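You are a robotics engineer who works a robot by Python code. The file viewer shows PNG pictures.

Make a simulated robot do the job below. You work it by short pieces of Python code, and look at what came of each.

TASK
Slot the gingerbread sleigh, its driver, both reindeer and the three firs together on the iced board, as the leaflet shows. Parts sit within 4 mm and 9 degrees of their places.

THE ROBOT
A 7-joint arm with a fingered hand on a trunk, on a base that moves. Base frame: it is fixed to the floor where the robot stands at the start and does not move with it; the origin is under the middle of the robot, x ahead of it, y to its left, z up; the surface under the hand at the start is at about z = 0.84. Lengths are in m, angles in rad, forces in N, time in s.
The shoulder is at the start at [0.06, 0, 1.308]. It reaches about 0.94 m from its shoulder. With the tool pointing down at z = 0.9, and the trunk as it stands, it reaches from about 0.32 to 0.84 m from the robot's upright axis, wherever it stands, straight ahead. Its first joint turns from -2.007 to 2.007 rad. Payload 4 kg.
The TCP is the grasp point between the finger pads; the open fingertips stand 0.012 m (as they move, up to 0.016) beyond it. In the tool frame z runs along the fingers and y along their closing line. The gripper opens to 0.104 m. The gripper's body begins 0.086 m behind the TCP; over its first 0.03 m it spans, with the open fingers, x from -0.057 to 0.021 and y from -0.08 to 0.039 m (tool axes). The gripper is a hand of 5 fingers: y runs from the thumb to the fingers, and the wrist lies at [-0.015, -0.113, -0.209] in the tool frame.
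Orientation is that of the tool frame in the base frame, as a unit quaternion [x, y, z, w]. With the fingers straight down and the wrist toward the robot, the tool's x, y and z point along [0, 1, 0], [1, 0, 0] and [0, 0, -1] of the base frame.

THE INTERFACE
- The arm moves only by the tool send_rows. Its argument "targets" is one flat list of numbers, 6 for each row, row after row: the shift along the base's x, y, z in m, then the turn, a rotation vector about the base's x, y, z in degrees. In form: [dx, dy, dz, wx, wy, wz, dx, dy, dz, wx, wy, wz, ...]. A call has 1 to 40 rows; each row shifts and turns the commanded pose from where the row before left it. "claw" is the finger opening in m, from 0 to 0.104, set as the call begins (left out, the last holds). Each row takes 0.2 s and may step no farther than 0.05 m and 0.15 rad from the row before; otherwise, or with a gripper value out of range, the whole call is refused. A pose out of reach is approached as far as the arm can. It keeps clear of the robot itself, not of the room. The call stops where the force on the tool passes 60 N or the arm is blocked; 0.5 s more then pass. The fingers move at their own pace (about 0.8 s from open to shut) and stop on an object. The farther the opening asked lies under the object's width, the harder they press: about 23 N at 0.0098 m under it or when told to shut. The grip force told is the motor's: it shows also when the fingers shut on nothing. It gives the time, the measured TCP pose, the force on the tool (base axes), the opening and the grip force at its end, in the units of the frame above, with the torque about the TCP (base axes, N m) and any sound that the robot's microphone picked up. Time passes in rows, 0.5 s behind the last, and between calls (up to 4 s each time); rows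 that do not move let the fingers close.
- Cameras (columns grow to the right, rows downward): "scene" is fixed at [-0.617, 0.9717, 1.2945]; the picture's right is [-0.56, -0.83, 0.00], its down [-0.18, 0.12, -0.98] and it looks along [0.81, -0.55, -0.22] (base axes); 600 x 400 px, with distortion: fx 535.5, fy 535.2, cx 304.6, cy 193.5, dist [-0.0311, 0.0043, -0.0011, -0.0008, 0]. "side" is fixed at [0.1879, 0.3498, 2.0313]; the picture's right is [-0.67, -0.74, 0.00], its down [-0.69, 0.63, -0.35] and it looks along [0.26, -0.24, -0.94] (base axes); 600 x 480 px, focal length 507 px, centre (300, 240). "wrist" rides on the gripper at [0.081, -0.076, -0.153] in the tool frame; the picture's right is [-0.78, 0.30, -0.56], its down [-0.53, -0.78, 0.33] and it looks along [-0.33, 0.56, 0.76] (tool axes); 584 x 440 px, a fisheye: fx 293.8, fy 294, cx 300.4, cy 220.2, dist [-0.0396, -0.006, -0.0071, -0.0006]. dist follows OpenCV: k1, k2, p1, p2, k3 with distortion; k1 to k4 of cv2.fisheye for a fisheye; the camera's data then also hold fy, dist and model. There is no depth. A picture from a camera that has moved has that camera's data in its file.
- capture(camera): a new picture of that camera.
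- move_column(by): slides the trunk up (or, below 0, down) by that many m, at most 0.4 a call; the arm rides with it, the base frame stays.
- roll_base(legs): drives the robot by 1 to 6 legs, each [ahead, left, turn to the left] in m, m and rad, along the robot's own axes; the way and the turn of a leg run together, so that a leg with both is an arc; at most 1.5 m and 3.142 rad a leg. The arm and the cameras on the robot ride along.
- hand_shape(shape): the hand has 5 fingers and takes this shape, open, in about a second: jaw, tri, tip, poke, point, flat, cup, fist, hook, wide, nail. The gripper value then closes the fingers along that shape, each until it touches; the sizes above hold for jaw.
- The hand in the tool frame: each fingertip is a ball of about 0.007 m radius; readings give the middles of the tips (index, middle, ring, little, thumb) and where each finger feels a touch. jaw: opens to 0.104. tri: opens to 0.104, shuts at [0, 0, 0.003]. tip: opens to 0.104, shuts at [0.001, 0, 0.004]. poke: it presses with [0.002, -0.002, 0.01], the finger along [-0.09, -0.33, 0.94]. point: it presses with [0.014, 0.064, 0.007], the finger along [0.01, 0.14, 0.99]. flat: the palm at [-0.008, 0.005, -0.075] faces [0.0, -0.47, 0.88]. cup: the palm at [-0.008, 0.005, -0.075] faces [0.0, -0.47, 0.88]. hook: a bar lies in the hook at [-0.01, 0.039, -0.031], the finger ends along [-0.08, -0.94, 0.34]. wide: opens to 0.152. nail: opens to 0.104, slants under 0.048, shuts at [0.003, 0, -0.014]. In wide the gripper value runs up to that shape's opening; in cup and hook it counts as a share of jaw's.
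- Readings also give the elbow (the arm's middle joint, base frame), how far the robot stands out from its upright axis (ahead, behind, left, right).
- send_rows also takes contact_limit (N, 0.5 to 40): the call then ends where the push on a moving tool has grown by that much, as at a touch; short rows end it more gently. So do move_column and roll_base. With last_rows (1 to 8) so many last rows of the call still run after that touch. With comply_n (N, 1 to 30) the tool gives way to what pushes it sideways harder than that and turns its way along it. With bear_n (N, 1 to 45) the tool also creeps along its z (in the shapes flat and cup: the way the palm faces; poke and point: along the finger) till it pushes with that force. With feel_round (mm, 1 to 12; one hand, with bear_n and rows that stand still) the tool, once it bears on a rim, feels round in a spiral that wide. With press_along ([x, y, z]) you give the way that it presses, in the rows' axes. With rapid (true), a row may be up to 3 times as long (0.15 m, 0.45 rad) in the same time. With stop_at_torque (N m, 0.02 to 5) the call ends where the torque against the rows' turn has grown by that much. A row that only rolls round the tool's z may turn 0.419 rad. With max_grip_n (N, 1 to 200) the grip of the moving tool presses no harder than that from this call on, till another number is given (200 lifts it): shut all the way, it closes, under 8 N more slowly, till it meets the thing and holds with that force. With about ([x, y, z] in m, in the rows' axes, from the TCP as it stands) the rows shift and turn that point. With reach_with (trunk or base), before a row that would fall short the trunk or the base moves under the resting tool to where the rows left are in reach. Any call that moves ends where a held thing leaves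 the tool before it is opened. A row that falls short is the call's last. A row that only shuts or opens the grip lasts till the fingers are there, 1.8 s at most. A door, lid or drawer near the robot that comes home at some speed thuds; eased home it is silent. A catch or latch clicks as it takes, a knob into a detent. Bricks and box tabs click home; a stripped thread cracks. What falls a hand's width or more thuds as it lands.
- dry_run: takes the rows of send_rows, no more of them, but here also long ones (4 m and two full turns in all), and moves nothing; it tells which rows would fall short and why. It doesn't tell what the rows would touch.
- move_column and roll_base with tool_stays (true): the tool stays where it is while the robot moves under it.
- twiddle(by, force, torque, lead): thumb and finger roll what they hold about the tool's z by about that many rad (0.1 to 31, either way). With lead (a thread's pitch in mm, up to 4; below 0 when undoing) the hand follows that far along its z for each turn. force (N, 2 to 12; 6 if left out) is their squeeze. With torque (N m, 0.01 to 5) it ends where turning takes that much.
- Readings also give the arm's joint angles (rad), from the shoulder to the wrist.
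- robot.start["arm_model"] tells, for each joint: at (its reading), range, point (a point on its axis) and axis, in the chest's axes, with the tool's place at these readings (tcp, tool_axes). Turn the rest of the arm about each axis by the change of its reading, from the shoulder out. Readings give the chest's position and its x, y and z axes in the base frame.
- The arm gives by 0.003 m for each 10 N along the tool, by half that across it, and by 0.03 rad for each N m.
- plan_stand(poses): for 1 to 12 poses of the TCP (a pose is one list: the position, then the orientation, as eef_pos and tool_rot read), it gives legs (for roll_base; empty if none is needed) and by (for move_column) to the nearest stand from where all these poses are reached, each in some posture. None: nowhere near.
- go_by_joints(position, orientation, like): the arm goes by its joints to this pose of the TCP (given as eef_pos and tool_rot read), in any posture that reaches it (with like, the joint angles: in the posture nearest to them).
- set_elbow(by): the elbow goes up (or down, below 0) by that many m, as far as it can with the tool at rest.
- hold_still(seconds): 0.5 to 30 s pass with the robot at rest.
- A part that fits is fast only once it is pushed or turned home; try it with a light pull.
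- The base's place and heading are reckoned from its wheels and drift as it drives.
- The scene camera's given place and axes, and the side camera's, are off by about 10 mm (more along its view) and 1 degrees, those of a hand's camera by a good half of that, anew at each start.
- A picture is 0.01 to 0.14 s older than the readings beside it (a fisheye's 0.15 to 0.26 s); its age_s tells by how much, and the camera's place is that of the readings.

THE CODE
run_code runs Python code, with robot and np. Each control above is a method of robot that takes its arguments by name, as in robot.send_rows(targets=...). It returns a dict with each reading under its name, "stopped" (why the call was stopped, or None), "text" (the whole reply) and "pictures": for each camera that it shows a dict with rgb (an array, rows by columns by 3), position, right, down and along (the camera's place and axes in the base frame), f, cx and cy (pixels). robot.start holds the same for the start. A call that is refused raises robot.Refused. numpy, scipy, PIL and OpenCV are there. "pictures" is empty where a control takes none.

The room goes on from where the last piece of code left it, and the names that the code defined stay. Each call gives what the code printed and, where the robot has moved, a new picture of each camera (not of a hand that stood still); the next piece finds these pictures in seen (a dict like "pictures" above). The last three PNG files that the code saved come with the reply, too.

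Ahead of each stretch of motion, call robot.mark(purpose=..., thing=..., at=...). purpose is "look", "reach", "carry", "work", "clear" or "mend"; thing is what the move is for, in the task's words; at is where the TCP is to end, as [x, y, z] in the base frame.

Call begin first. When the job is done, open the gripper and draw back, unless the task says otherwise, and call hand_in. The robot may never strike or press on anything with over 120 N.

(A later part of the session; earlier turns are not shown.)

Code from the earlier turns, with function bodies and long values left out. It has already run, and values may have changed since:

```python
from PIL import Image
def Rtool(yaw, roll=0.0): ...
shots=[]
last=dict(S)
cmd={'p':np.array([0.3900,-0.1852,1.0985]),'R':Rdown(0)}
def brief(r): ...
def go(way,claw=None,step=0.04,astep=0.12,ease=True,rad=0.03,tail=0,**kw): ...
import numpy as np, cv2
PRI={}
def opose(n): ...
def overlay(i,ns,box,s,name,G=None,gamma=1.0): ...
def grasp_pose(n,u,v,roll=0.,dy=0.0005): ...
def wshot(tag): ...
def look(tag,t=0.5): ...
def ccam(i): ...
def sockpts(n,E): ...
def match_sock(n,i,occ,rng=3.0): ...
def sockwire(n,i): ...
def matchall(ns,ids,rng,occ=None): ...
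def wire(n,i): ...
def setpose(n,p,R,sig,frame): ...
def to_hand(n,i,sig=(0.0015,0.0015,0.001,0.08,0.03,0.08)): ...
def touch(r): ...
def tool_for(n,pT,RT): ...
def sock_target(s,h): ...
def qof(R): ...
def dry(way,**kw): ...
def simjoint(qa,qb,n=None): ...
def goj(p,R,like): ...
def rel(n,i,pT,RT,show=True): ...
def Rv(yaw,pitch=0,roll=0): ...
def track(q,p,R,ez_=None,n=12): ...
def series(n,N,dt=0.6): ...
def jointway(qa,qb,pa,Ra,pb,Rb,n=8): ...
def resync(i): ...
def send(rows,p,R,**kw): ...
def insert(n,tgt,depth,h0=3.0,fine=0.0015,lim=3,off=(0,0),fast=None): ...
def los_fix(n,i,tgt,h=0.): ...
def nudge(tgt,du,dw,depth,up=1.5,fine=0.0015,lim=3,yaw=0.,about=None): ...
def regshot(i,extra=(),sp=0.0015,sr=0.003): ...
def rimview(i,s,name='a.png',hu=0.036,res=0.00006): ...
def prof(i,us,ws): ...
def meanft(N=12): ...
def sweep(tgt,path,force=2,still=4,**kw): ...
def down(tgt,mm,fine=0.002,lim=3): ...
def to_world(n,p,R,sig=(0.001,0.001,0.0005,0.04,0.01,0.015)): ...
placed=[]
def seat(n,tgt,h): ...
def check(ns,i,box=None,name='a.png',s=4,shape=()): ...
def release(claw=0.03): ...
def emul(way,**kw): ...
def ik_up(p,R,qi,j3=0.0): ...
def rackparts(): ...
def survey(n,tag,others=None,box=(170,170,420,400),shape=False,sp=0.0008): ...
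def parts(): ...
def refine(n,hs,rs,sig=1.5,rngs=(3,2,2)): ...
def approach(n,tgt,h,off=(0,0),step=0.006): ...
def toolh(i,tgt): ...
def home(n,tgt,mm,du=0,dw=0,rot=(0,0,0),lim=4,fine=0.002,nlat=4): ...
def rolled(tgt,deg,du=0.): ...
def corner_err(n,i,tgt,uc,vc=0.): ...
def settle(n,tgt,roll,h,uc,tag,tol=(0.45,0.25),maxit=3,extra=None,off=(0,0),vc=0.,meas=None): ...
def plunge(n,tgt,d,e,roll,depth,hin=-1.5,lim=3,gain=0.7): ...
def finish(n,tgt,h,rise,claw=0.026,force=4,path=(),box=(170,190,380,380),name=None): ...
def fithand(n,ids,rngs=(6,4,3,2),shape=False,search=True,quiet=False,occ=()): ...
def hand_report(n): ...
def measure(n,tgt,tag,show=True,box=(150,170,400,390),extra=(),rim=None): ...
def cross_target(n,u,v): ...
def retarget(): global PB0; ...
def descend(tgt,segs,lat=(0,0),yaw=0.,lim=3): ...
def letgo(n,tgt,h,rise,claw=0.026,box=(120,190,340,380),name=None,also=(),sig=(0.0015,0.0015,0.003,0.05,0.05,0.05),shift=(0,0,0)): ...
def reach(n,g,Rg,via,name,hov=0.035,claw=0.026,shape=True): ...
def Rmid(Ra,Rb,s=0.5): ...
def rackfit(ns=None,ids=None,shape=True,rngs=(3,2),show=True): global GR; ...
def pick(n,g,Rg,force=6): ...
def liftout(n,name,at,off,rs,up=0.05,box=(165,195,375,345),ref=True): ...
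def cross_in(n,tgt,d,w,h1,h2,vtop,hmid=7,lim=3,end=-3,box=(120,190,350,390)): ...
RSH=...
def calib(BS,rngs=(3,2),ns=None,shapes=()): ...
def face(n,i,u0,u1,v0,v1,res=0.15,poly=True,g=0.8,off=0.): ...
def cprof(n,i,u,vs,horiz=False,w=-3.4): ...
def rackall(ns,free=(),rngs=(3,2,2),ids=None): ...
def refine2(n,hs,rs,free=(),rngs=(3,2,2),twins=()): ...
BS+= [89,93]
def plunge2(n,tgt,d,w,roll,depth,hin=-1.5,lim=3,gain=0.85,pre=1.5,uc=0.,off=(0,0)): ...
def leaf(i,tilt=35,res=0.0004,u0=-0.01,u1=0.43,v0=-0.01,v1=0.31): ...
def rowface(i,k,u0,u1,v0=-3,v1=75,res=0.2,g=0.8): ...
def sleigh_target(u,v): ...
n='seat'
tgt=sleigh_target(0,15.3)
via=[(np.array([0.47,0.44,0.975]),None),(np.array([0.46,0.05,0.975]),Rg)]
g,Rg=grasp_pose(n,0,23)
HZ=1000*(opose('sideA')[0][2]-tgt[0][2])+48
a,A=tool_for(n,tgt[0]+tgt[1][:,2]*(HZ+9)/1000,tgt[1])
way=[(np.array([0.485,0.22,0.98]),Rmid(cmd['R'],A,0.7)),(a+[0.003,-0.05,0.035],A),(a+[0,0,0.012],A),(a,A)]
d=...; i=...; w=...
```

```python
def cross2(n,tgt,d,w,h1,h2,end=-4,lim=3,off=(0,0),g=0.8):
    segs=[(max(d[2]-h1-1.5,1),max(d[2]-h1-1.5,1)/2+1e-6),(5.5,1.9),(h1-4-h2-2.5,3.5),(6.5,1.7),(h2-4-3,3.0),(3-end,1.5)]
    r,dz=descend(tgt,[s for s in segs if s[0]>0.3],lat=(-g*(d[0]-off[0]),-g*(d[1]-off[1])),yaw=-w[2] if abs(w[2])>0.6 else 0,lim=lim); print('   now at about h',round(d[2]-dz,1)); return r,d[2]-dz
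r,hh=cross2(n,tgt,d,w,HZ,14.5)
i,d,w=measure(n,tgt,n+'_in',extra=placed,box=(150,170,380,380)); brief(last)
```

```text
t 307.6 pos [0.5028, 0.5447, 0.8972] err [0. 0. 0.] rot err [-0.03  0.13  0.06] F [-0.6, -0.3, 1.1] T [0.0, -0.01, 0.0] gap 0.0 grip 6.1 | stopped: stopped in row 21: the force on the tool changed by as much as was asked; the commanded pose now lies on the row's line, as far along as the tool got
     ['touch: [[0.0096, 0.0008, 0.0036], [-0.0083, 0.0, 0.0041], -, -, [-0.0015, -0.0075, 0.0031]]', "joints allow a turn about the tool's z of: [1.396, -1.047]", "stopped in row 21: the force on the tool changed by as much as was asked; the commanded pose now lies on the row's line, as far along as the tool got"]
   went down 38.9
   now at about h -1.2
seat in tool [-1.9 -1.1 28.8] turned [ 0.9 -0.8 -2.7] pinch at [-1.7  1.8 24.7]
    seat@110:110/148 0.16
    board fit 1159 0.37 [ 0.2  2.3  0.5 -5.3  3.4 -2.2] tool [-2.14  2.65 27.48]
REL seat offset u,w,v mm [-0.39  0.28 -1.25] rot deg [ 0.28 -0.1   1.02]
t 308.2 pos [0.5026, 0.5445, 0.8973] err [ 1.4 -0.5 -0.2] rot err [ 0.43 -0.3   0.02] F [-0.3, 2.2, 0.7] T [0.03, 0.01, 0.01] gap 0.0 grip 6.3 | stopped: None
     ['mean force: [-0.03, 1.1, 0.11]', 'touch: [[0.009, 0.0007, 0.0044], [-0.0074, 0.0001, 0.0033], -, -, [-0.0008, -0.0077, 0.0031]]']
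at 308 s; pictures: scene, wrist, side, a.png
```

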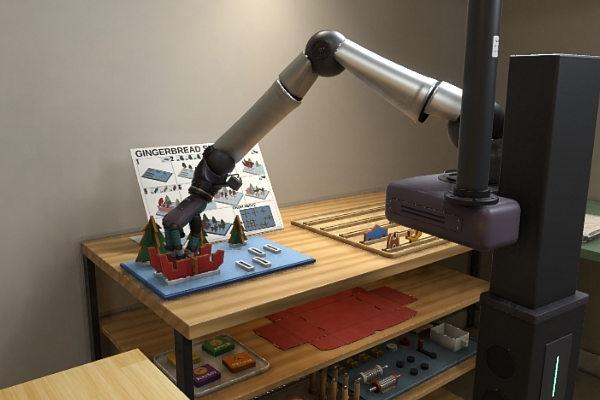

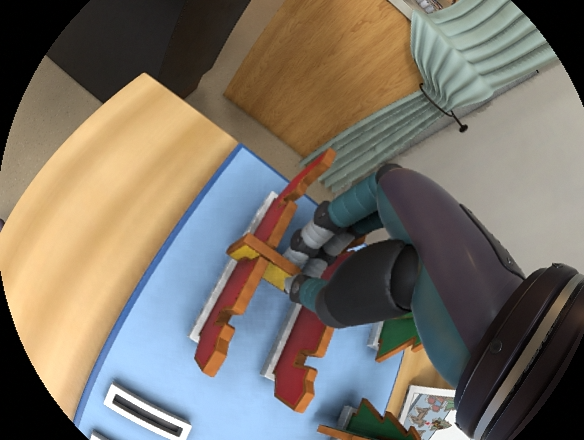

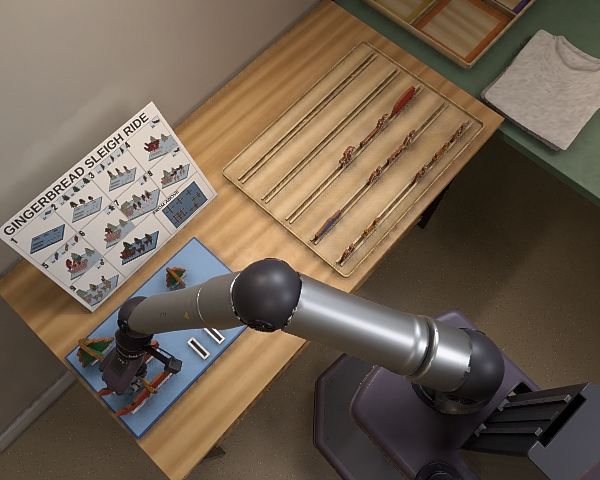

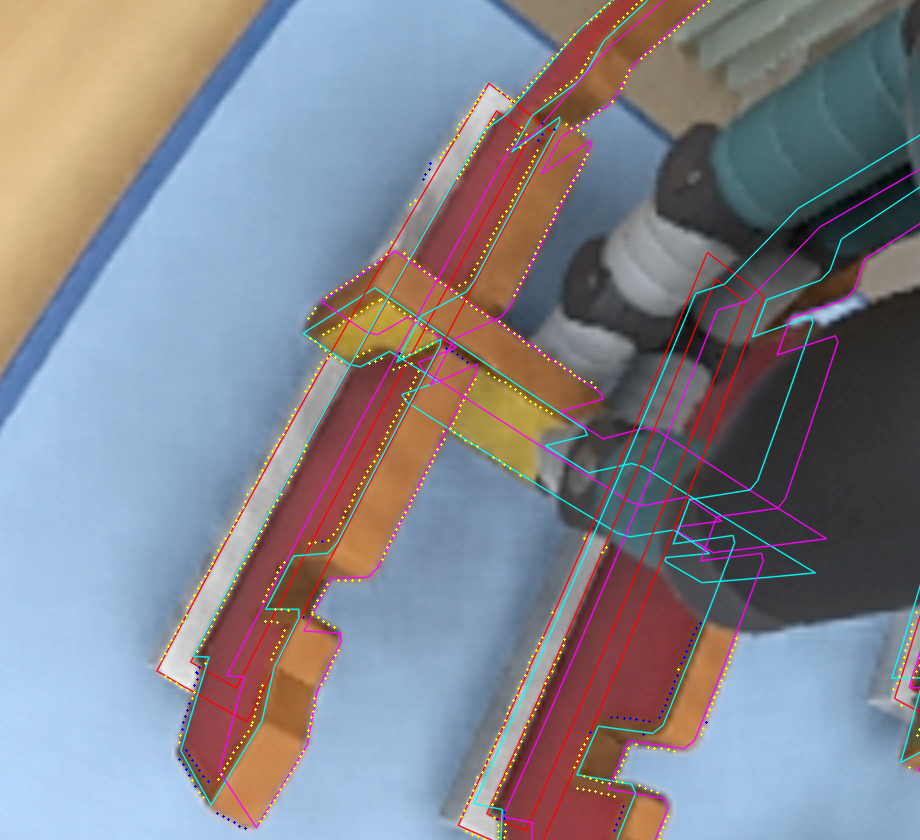

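```python
i=letgo(n,tgt,-1.2,0.06,box=(130,170,350,400),name='sleigh seat (yellow)',also=['sideA','sideB']); BS.append(i)
```

```text
t 309.6 pos [0.5022, 0.5448, 0.8975] err [ 1.  -0.2  0. ] rot err [ 0.43 -0.3   0.02] F [0.8, -0.6, 0.4] T [0.02, -0.01, 0.01] gap 0.0271 grip 0.0 | stopped: None
     ['mean force: [0.22, 1.71, 0.31]', "joints allow a turn about the tool's z of: [1.396, -1.047]"]
t 310.7 pos [0.5032, 0.5441, 0.9578] err [ 2.  -0.9  0.3] rot err [ 0.43 -0.29  0.13] F [-0.2, -0.4, -0.8] T [0.02, 0.04, 0.01] gap 0.0269 grip 0.1 | stopped: None
     ["joints allow a turn about the tool's z of: [1.222, -1.047]"]
PLACED seat offset [-0.34  0.63 -0.83] rot [0.66 1.02 0.09]
PLACED sideA offset [ 0.75 -0.01  0.26] rot [ 0.16 -0.03 -0.07]
PLACED sideB offset [0.42 0.49 0.14] rot [ 0.23  0.16 -0.37]
     seat@111:124/176 0.16 sideA@111:164/194 0.14 sideB@111:259/321 0.16
at 311 s; pictures: scene, wrist, side, a.png
```

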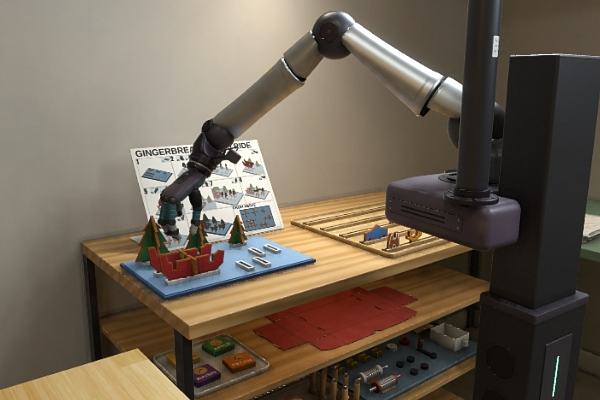

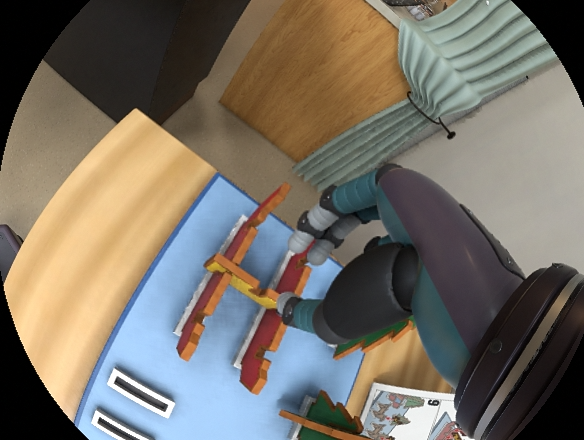

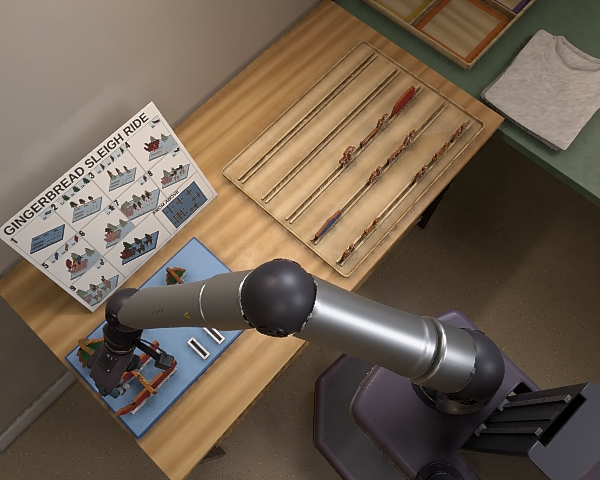

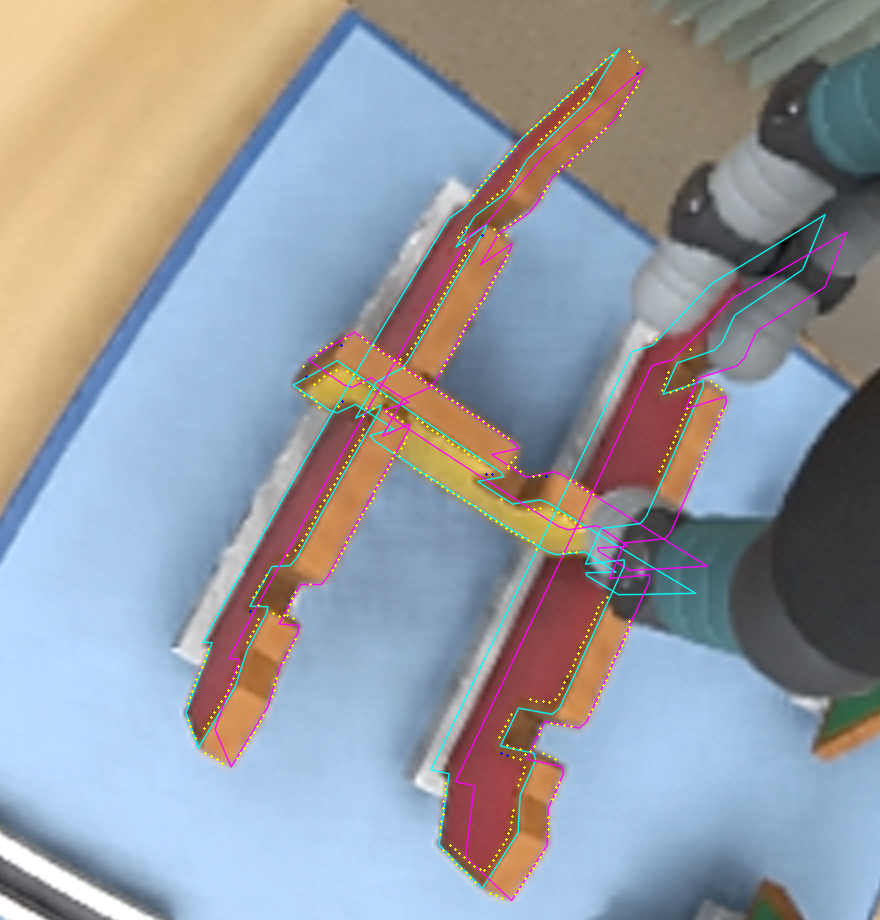

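```python
n='blue'; g,Rg=grasp_pose(n,0,34); R0=cmd['R'].copy()
via=[(np.array([0.50,0.46,0.975]),Rmid(R0,Rg,0.08)),(np.array([0.495,0.17,0.975]),Rmid(R0,Rg,0.8))]
i=reach(n,g,Rg,via,'sleigh front (blue)',shape=True); print(i)
```

```text
emul end [ 0.2   0.89 -0.25  2.07 -0.83 -0.6   0.48] lo [-0.6  0.6 -0.3  1.2 -2.4 -0.7  0.5] hi [ 0.2  1.   0.3  2.2 -0.8 -0.2  1.6]
dry: every row is in reach
t 316.3 pos [0.4977, -0.0236, 0.9193] err [-1.2 -2.5  0.5] rot err [-0.25  0.07  0.2 ] F [0.7, -0.8, 0.9] T [0.0, 0.01, 0.01] gap 0.0269 grip 0.1 | stopped: None
     ["joints allow a turn about the tool's z of: [2.269, -5.585]"]
[1.211, 1.072, 0.911, 2.11, -2.379, 0.386, 1.412]
blue@112:122/135 0.12 [-0.1  0.2 -0.4 -0.1  0.4 -0. ]
blue [ 0.498  -0.0212  0.8458] [-0.88 -0.07 -0.1 ]
[[24.0, -0.0], [25.5, 1.9], [25.2, 16.2], [34.8, 16.3], [34.3, 1.9], [36.0, 0.0], [45.4, -0.0], [45.6, 32.2], [23.0, 36.3], [0.0, 49.4]]
112
at 317 s; pictures: scene, wrist, side, a.png
```

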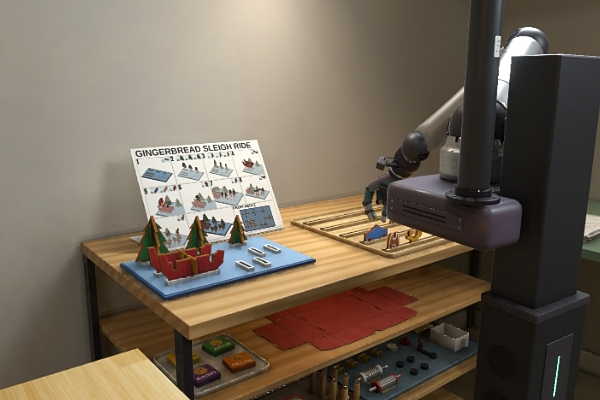

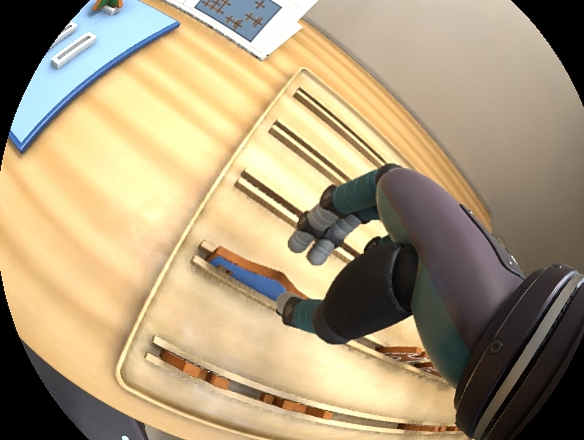

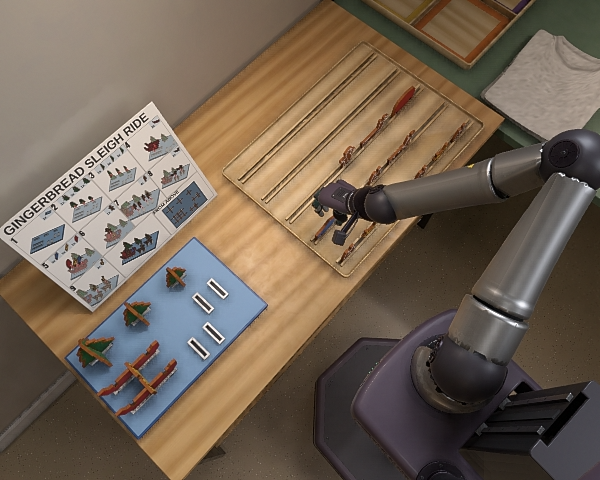

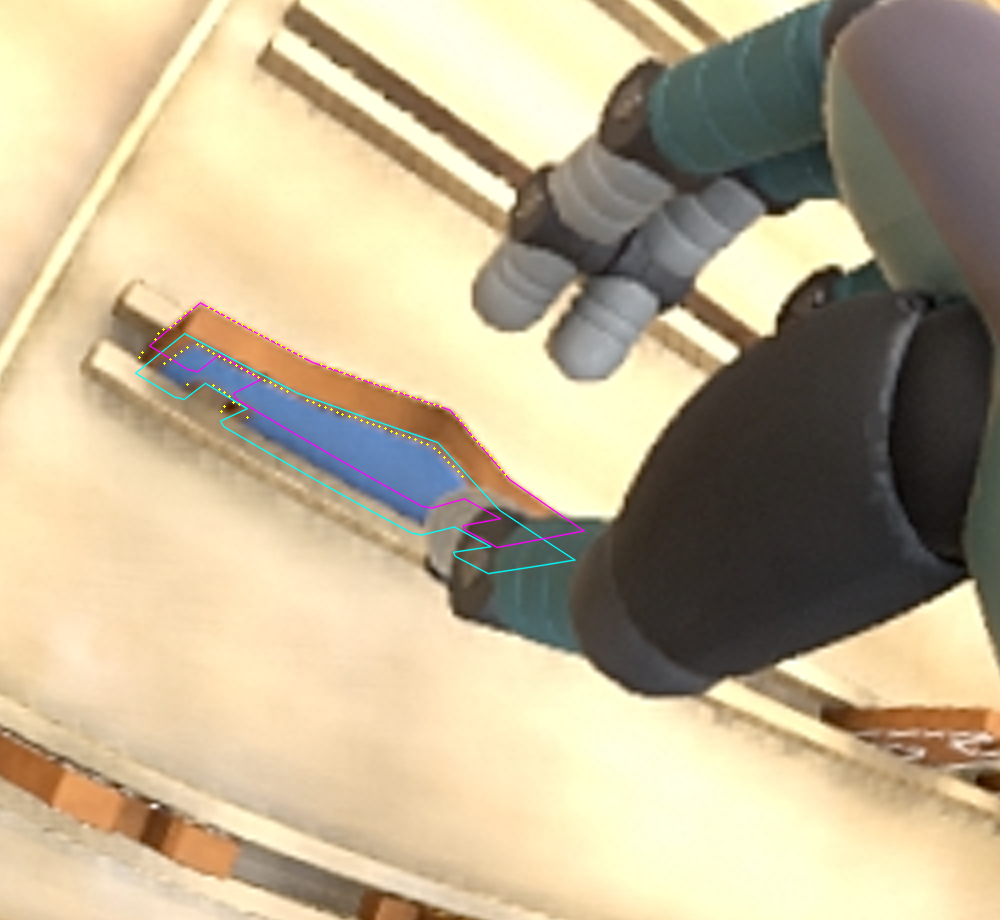

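```python
RSH.append(112)
g,Rg=grasp_pose(n,0,34); tgt=sleigh_target(45,13.5); A=Rtool(95.1); a=tgt[0]+[0,0,0.038]
way2=[(g,Rg),(g+[0,0,0.05],Rg),(g+[0.0,0.04,0.085],Rg),(np.array([0.50,0.26,0.985]),Rmid(Rg,A,0.75)),(a+[0,-0.04,0.08],A),(a+[0,0,0.05],A),(a,A)]
emul(way2,rad=0.05)
if dry(way2,rad=0.05):
    i=pick(n,g,Rg); print(i,touch(last))
    if i: i=liftout(n,'sleigh front (blue)',a,[0.0,0.04,0.085],None,up=0.05,box=(190,215,350,345),ref=False)
```

```text
emul end [-0.31  1.11  0.41  1.35 -2.66 -0.51  1.54] lo [-0.3  0.7  0.4  1.4 -2.7 -0.6  1.3] hi [ 1.2  1.1  1.   2.2 -2.2  0.4  1.6]
dry: every row is in reach
t 318.2 pos [0.5003, -0.0204, 0.884] err [1.4 0.7 0.2] rot err [ 0.09 -0.24 -0.45] F [-0.4, 0.0, -1.2] T [-0.01, 0.03, 0.0] gap 0.0269 grip 0.0 | stopped: None
     ["joints allow a turn about the tool's z of: [2.269, -5.585]"]
t 319.9 pos [0.5006, -0.0203, 0.8839] err [1.7 0.8 0.1] rot err [ 0.09 -0.24 -0.45] F [-0.5, 0.7, -0.2] T [0.03, 0.0, 0.02] gap 0.0012 grip 5.9 | stopped: None
     ['mean force: [0.02, 0.19, 0.15]', 'touch: [[0.0095, 0.0045, 0.004], [-0.0091, 0.0054, 0.004], -, -, [0.0002, -0.0012, 0.0038]]', "joints allow a turn about the tool's z of: [2.269, -5.585]"]
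blue in tool [-1.1 -1.9 38. ] turned [0. 0. 0.] pinch at [-1.   0.9 34. ]
113 ['touch: [[0.0086, 0.0036, 0.0047], [-0.0086, 0.0033, 0.0035], -, -, [0.0008, -0.0028, 0.0042]]']
t 322.2 pos [0.5003, 0.0205, 0.9701] err [0.6 0.5 1.3] rot err [-0.02  0.02 -0.15] F [0.4, 0.2, -0.1] T [0.01, 0.01, -0.01] gap 0.0014 grip 5.5 | stopped: None
     ['touch: [[0.0086, 0.0039, 0.0038], [-0.0094, 0.0043, 0.0041], -, -, [0.0001, -0.0024, 0.0042]]', "joints allow a turn about the tool's z of: [4.014, -5.585]"]
blue in tool [-0.3 -0.4 37.7] turned [-1.3  2.2  0.9] pinch at [-1.6 -1.4 33.6]
    blue@114:168/226 0.23
['touch: [[0.0089, 0.0037, 0.0041], [-0.0086, 0.0041, 0.0041], -, -, [-0.0004, -0.0033, 0.0047]]']
at 323 s; pictures: scene, wrist, side, a.png
```

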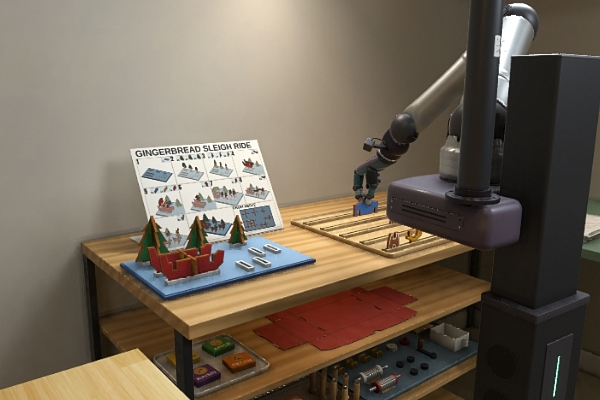

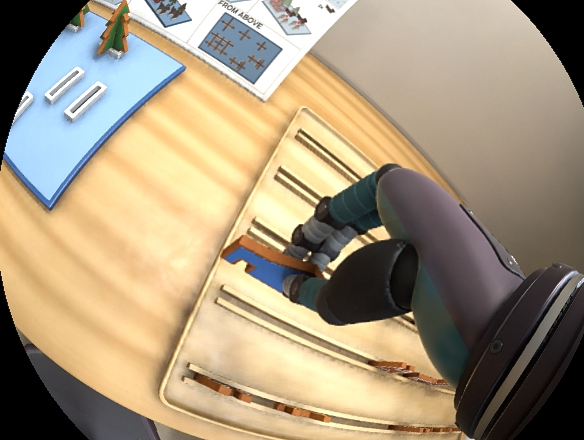

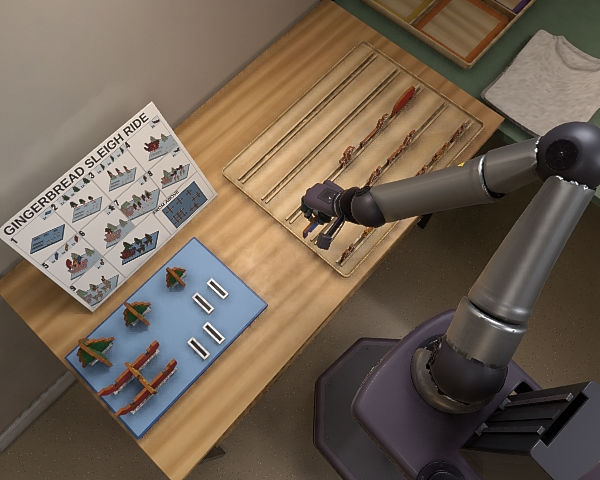

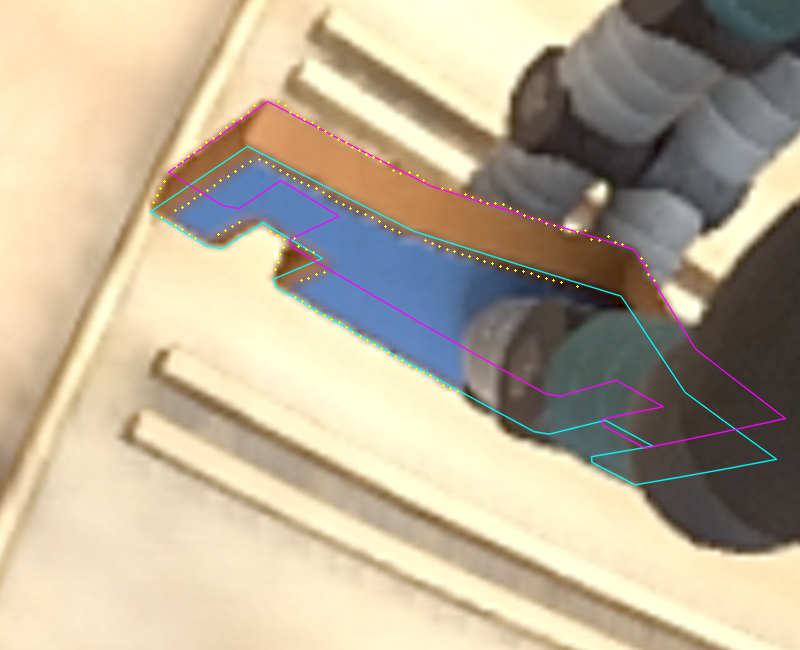

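```python
G=refine2(n,[114],[0,3,58,60,106,108,112],['ice:blue'])
HZ=1000*(opose('sideA')[0][2]-tgt[0][2])+48; print('side top at h',HZ)
a,A=tool_for(n,tgt[0]+tgt[1][:,2]*(HZ+9)/1000,tgt[1])
way=[(np.array([0.50,0.26,0.99]),Rmid(cmd['R'],A,0.75)),(a+[0.003,-0.05,0.035],A),(a+[0,0,0.016],A),(a,A)]
emul(way,rad=0.05)
if dry(way,rad=0.05):
    r=go(way,rad=0.05); print(r['joint angles'])
    i,d,w=measure(n,tgt,n+'_hover',extra=placed,box=(150,150,380,380))
```

```text
blue_114@114:170/223 0.18 blue_r@0:70/86 0.16 blue_r@3:75/96 0.19 blue_r@58:178/210 0.14 blue_r@60:136/166 0.12 blue_r@106:156/181 0.08 blue_r@108:133/163 0.17 blue_r@112:128/138 0.13
[[24.0, -0.0], [25.5, 1.9], [25.0, 15.5], [34.9, 15.2], [34.6, 1.9], [36.0, 0.0], [45.1, -0.0], [45.5, 32.1], [23.5, 36.1], [-0.0, 49.8]] {'ice:blue': array([1.9, 0.2, 2.5, 0.5])}
blue in tool [-0.2 -0.4 37.8] turned [-1.2  2.3  0.6] pinch at [-1.5 -1.4 33.8]
side top at h 34.53356556778105
emul end [-0.27  1.01  0.46  1.44 -2.63 -0.48  1.52] lo [-0.3  0.7  0.5  1.4 -2.6 -0.5  1.3] hi [ 1.1  1.   1.   2.2 -2.2  0.4  1.5]
dry: every row is in reach
t 327.7 pos [0.5069, 0.4974, 0.9486] err [ 0.9  1.6 -0.7] rot err [ 0.18 -0.38  0.11] F [0.8, 0.9, 0.5] T [-0.01, -0.03, 0.01] gap 0.0013 grip 6.4 | stopped: None
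     ['touch: [[0.0099, 0.0038, 0.0036], [-0.0083, 0.0035, 0.0042], -, -, [0.0005, -0.0038, 0.0037]]', "joints allow a turn about the tool's z of: [3.665, -5.061]"]
[-0.372, 0.984, 0.305, 1.435, -2.395, -0.525, 1.368]
blue in tool [-0.2  0.3 38.5] turned [-0.9  3.1  1.1] pinch at [-2.  -1.9 34.4]
    blue@115:170/220 0.24
    board fit 1156 0.17 [-0.5  1.1  0.2 -2.8  0.5  0.5] tool [-1.21  0.84 80.51]
REL blue offset u,w,v mm [ 0.52  2.51 42.12] rot deg [0.21 0.7  0.73]
at 328 s; pictures: scene, wrist, side, a.png
```

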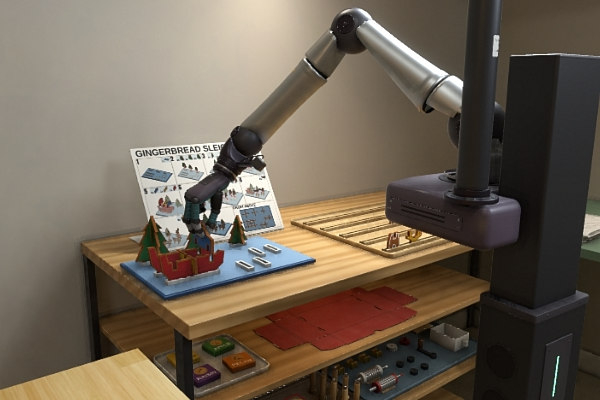

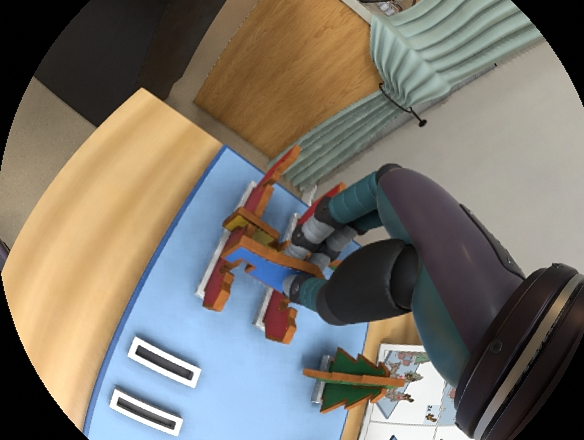

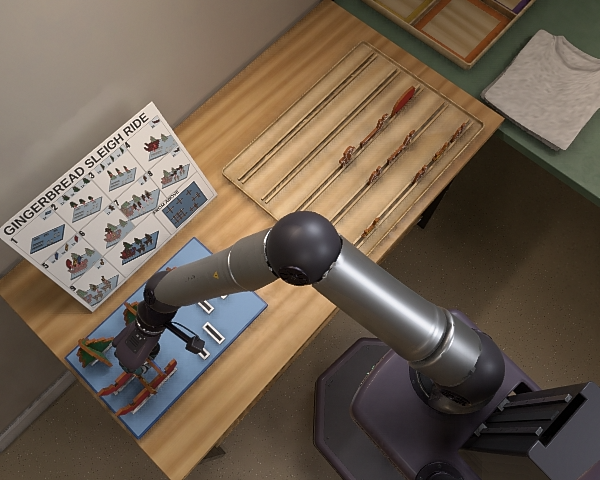

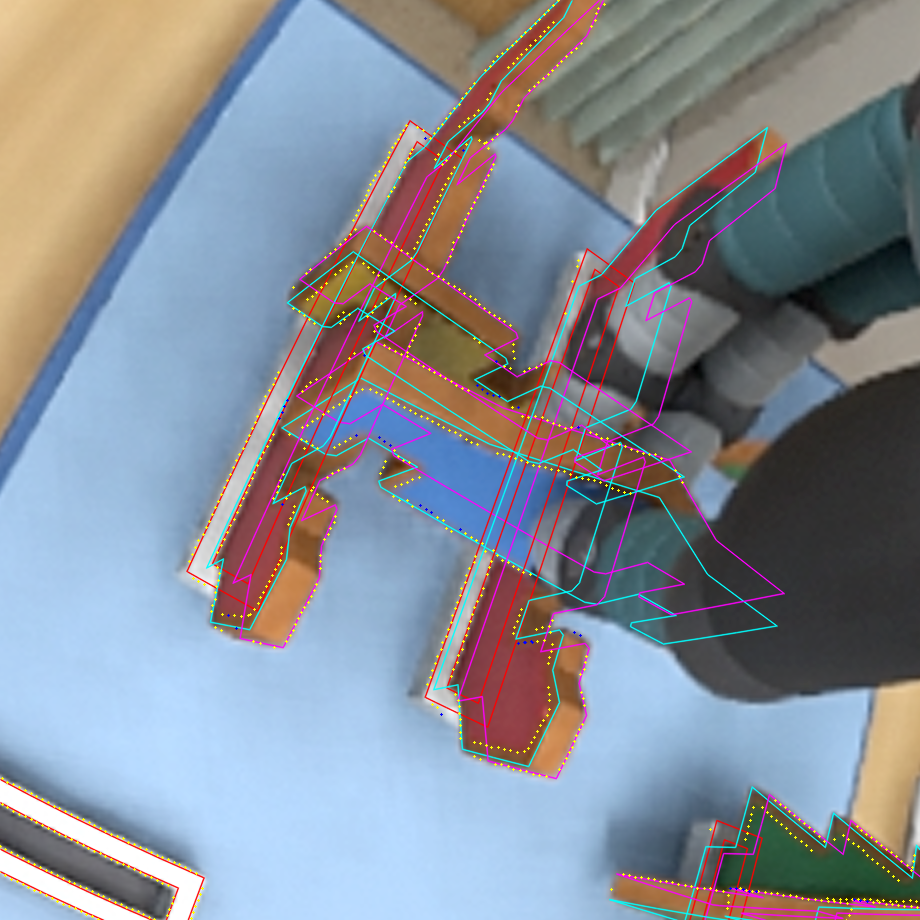

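```python
r,hh=cross2(n,tgt,d,w,HZ,16.3,off=(0,0.6),g=0.9)
i,d,w=measure(n,tgt,n+'_in',extra=placed,box=(150,150,380,380)); brief(last); print(list(shots[i]['read'].keys()))
```

```text
t 331.2 pos [0.5062, 0.4937, 0.9261] err [0. 0. 0.] rot err [ 0.23 -0.11  0.26] F [-0.1, 1.0, 1.1] T [-0.01, 0.0, -0.04] gap 0.0017 grip 6.2 | stopped: stopped in row 12: the force on the tool changed by as much as was asked; the commanded pose now lies on the row's line, as far along as the tool got
     ['touch: [[0.009, 0.0035, 0.0031], [-0.009, 0.0058, 0.0041], -, -, [-0.0009, -0.0033, 0.004]]', "joints allow a turn about the tool's z of: [3.665, -5.061]", "stopped in row 12: the force on the tool changed by as much as was asked; the commanded pose now lies on the row's line, as far along as the tool got"]
   went down 22.2
   now at about h 19.9
blue in tool [ 0.4 -0.9 37.6] turned [-2.5  4.1  1.7] pinch at [-1.9 -1.6 33.5]
    blue@116:169/218 0.18
    board fit 1173 0.19 [ 0.5  0.7  0.1 -2.7  0.4 -1.3] tool [-2.15 -3.55 57.95]
REL blue offset u,w,v mm [-1.2  -3.06 20.33] rot deg [-1.35  1.8   0.78]
t 331.7 pos [0.5062, 0.4934, 0.9261] err [0.4 0.2 0.2] rot err [ 0.22 -0.19  0.02] F [0.1, 1.1, 1.4] T [0.03, 0.0, -0.01] gap 0.0017 grip 6.3 | stopped: None
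     ['mean force: [-0.29, 0.28, 1.47]', 'touch: [[0.0095, 0.0039, 0.0025], [-0.0087, 0.0049, 0.0036], -, -, [0.0005, -0.0027, 0.0039]]']
['stopped', 'clock', 'eef_pos', 'tool_rot', 'ft_force', 'mean force', 'ft_torque', 'finger_gap', 'grip_force', 'shape', 'fingertips', 'touch', 'joint angles', 'elbow', 'trunk travel left (down, up)', 'robot x, y, heading', 'stands out', 'chest position', 'chest axes']
at 332 s; pictures: scene, wrist, side, a.png
```

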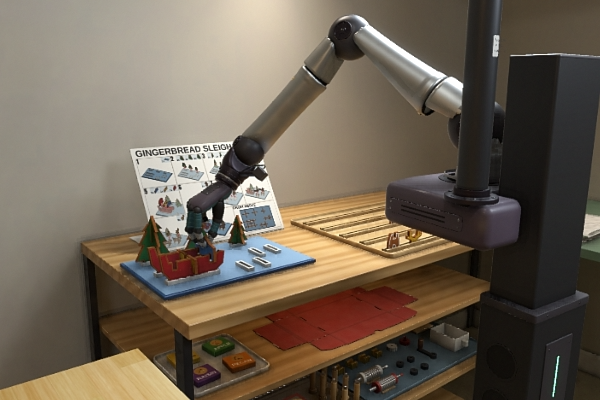

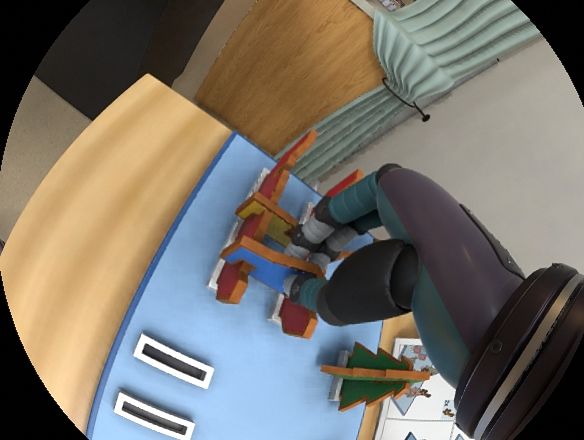

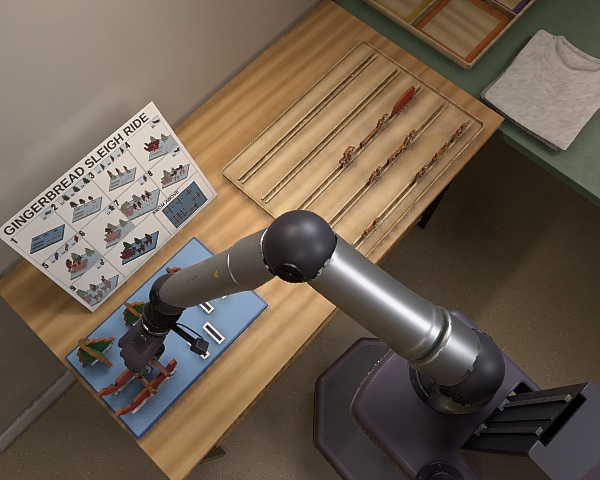

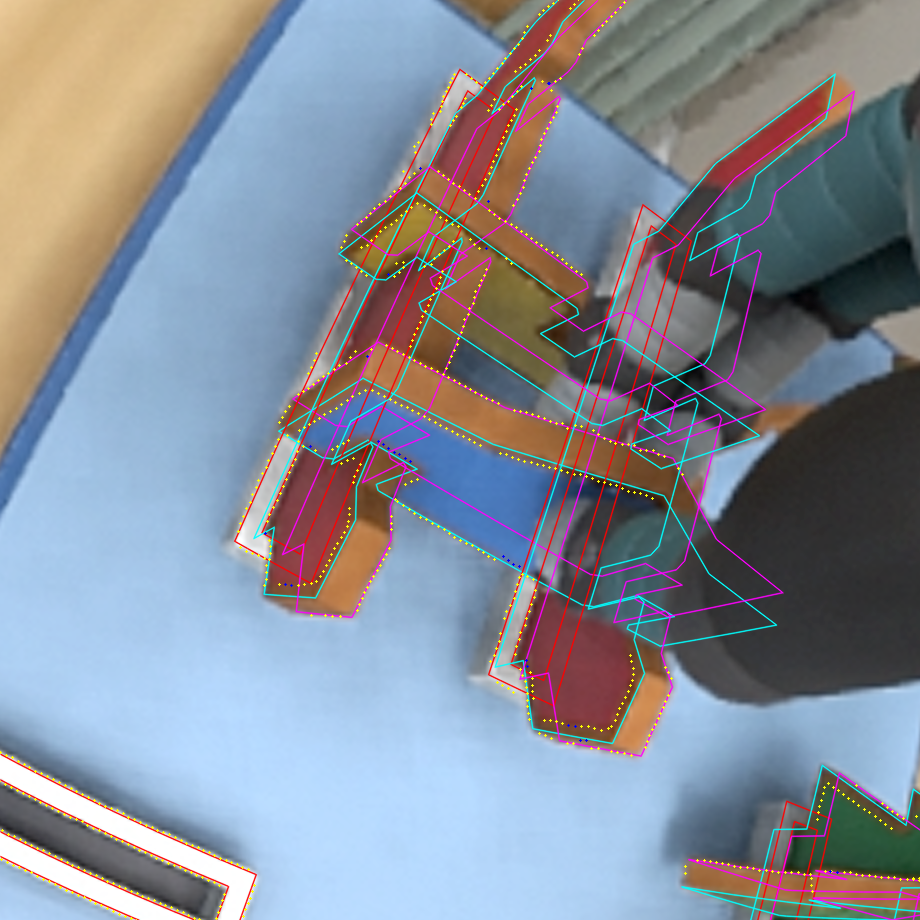

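```python
z0=last['eef_pos'][2]
r=sweep(tgt,[(0.9,3.0,-0.6,4)],force=1.3,still=1); print('sank',1000*(z0-r['eef_pos'][2]))
i,d,w=measure(n,tgt,n+'_in',extra=placed,box=(150,150,380,380)); brief(last)
```

```text
t 332.9 pos [0.5063, 0.4962, 0.9254] err [0. 0. 0.] rot err [-0.   -0.08  0.04] F [0.8, 0.8, 0.3] T [0.01, 0.02, 0.02] gap 0.0021 grip 6.2 | stopped: None
     ['touch: [[0.0085, 0.0045, 0.0032], [-0.0089, 0.0041, 0.0037], -, -, [0.0, -0.0034, 0.0047]]', "joints allow a turn about the tool's z of: [3.665, -5.061]"]
sank 0.7000000000000339
blue in tool [-0.1 -1.  38.1] turned [-2.3  3.   1.3] pinch at [-1.8 -1.4 34. ]
    blue@117:170/215 0.13
    board fit 1204 0.26 [ 0.1  0.8 -0.4 -4.9 -0.2 -1.4] tool [-1.64 -0.51 56.47]
REL blue offset u,w,v mm [-0.13 -0.23 18.39] rot deg [-1.26  0.73 -0.17]
t 333.4 pos [0.5063, 0.4963, 0.9254] err [0.3 0.  1. ] rot err [ 0.12 -0.08 -0.03] F [-0.7, 0.1, 0.7] T [-0.03, -0.02, 0.0] gap 0.0021 grip 6.1 | stopped: None
     ['mean force: [0.34, -0.67, 0.0]', 'touch: [[0.0093, 0.0037, 0.0019], [-0.0091, 0.003, 0.0039], -, -, [0.0002, -0.0027, 0.0039]]']
at 333 s; pictures: scene, wrist, side, a.png
```

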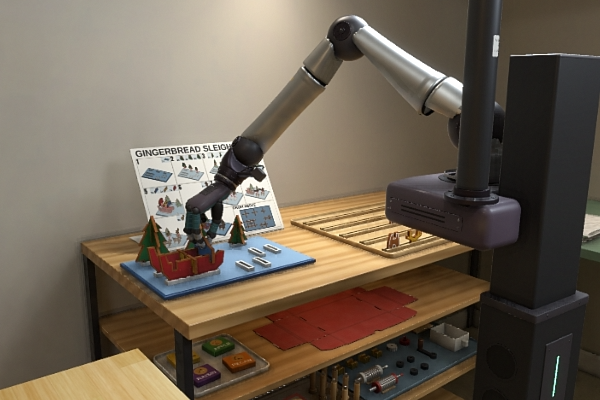

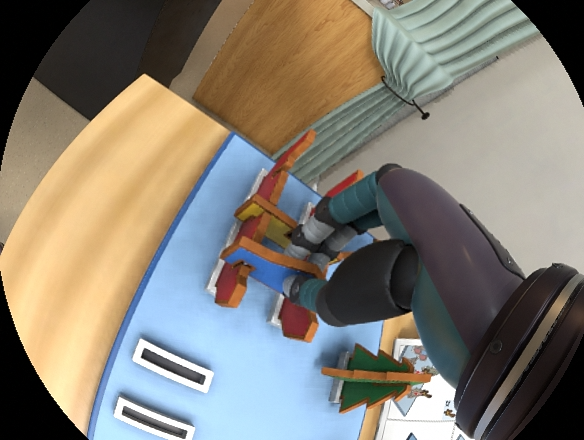

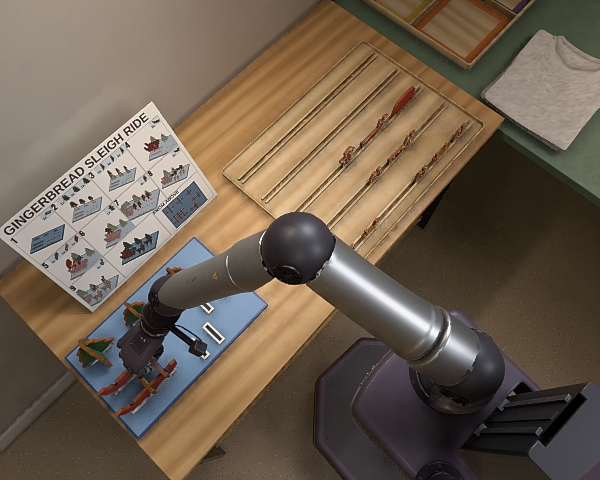

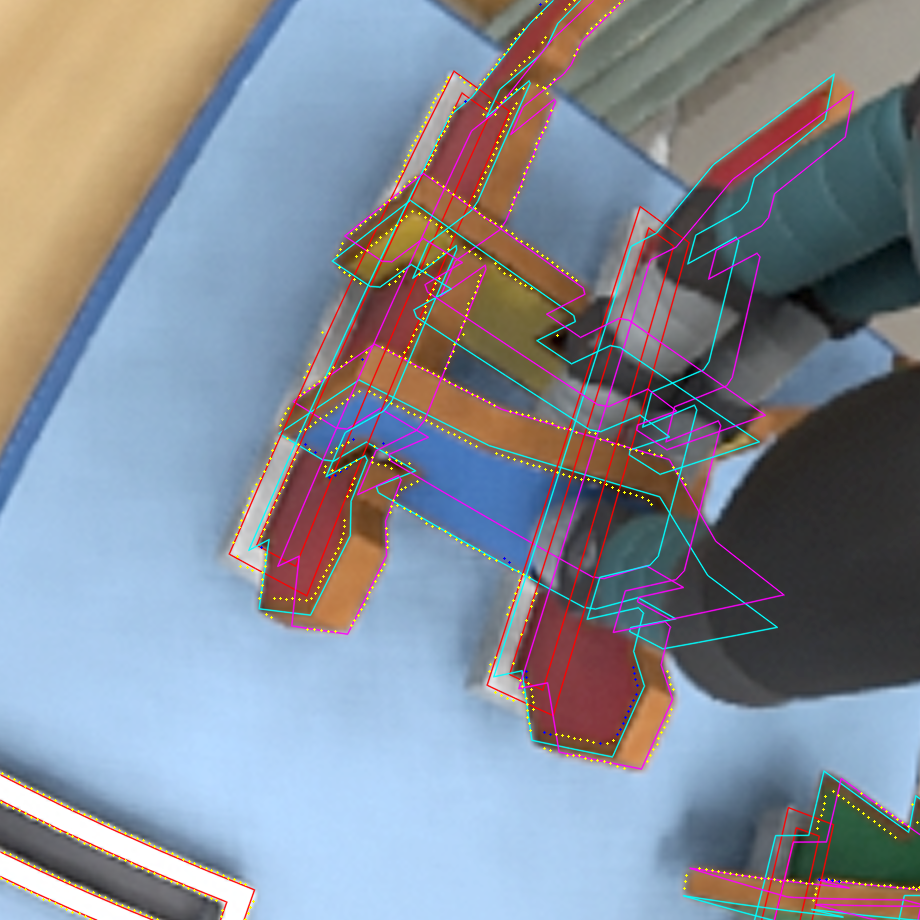

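```python
r,dz=descend(tgt,[(5,1.7),(10,2.5),(7,1.5)],lat=(0,0.4)); print('h',d[2]-dz)
i,d,w=measure(n,tgt,n+'_in',extra=placed,box=(150,150,380,380)); brief(last)
```

```text
t 336.2 pos [0.5072, 0.4987, 0.9075] err [0. 0. 0.] rot err [ 0.12 -0.08 -0.03] F [0.0, -0.7, 1.6] T [-0.02, -0.02, 0.03] gap 0.0022 grip 6.3 | stopped: stopped in row 11: the force on the tool changed by as much as was asked; the commanded pose now lies on the row's line, as far along as the tool got
     ['touch: [[0.0095, 0.0042, 0.003], [-0.0097, 0.0031, 0.0037], -, -, [0.0001, -0.0026, 0.0048]]', "joints allow a turn about the tool's z of: [3.491, -5.061]", "stopped in row 11: the force on the tool changed by as much as was asked; the commanded pose now lies on the row's line, as far along as the tool got"]
   went down 17.9
h 0.48957890517273484
blue in tool [ 0.6 -0.8 38.1] turned [-2.  4.  2.] pinch at [-1.7 -1.4 34. ]
    blue@118:147/179 0.15
    board fit 1214 0.28 [-0.5  1.1 -0.8 -4.4 -3.9  0.3] tool [-0.88  0.64 38.96]
REL blue offset u,w,v mm [0.1  1.11 0.86] rot deg [-1.02  1.5   0.58]
t 336.7 pos [0.5076, 0.4973, 0.908] err [ 1.  -0.2  1.1] rot err [ 0.14  0.19 -0.06] F [-0.5, 0.2, 0.2] T [0.0, 0.0, 0.0] gap 0.0022 grip 5.8 | stopped: None
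     ['mean force: [-0.07, -0.05, 0.98]', 'touch: [[0.0097, 0.0043, 0.0033], [-0.0084, 0.0041, 0.0035], -, -, [0.0003, -0.0033, 0.0042]]']
at 337 s; pictures: scene, wrist, side, a.png
```

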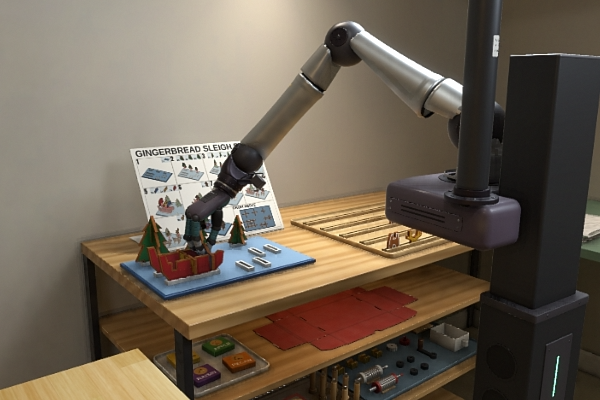

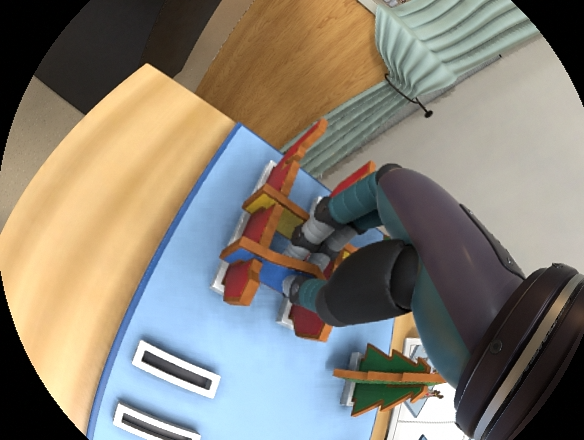

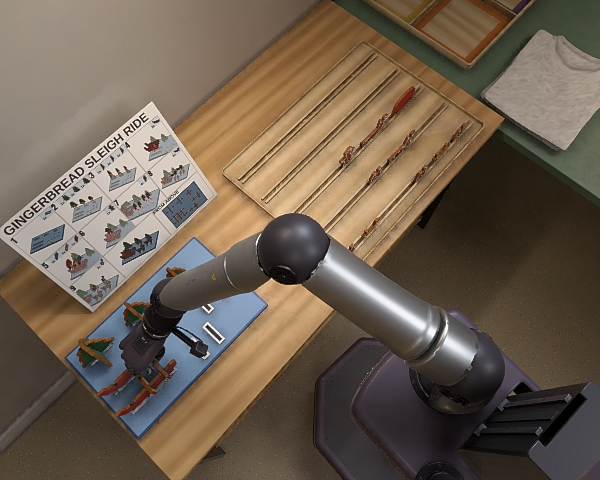

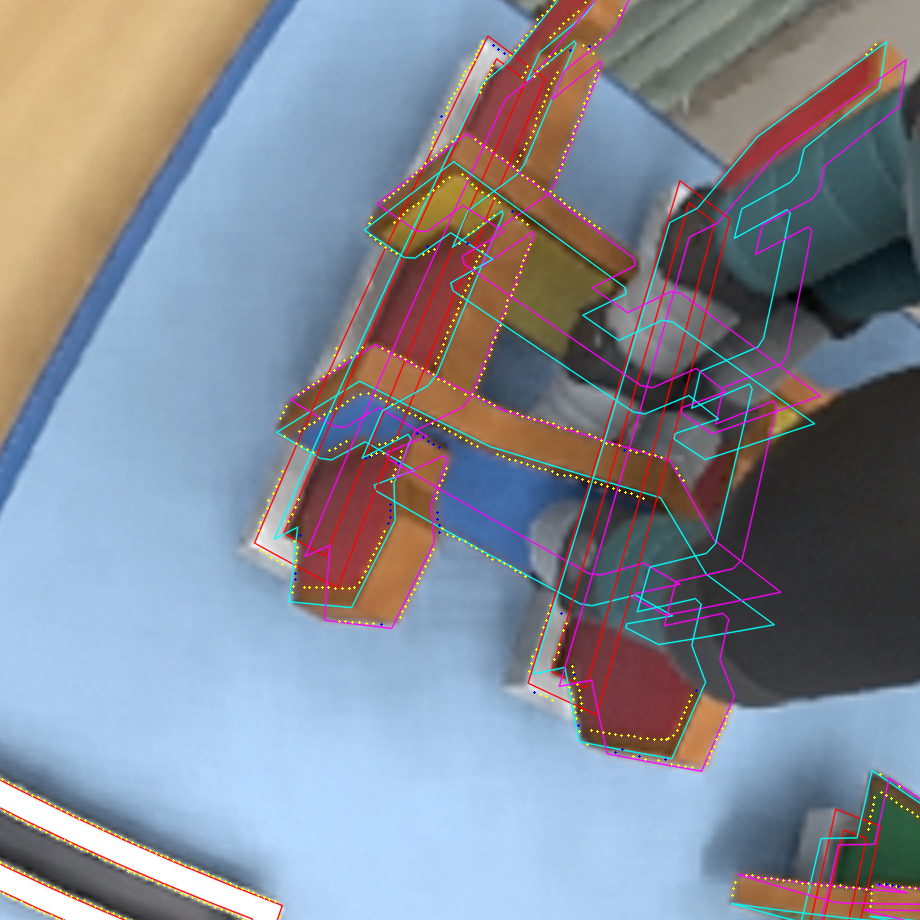

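```python
i=letgo(n,tgt,0,0.055,box=(130,150,350,380),name='sleigh front (blue)',also=['sideA','sideB','seat']); BS.append(i)
```

```text
t 338.4 pos [0.5075, 0.4972, 0.9079] err [ 0.9 -0.3  1. ] rot err [ 0.14  0.19 -0.06] F [-0.5, 0.0, -0.3] T [-0.01, -0.01, 0.01] gap 0.0262 grip 0.0 | stopped: None
     ['mean force: [-0.14, 0.06, 0.36]', "joints allow a turn about the tool's z of: [3.491, -5.061]"]
t 339.5 pos [0.5084, 0.4986, 0.9618] err [ 1.8  1.1 -0.1] rot err [0.26 0.07 0.06] F [0.5, -0.6, 0.5] T [-0.01, 0.02, 0.0] gap 0.0262 grip 0.0 | stopped: None
     ["joints allow a turn about the tool's z of: [3.665, -5.061]"]
PLACED blue offset [-0.1   0.59  2.8 ] rot [-0.17  1.19 -0.63]
PLACED sideA offset [0.22 0.46 0.33] rot [0.18 0.21 0.29]
PLACED sideB offset [-0.18  0.59  0.51] rot [0.33 0.05 0.  ]
PLACED seat offset [0.43 0.95 1.3 ] rot [ 1.51 -1.1  -0.91]
     blue@119:145/183 0.13 sideA@119:90/115 0.19 sideB@119:225/290 0.14 seat@119:145/199 0.22
at 340 s; pictures: scene, wrist, side, a.png
```

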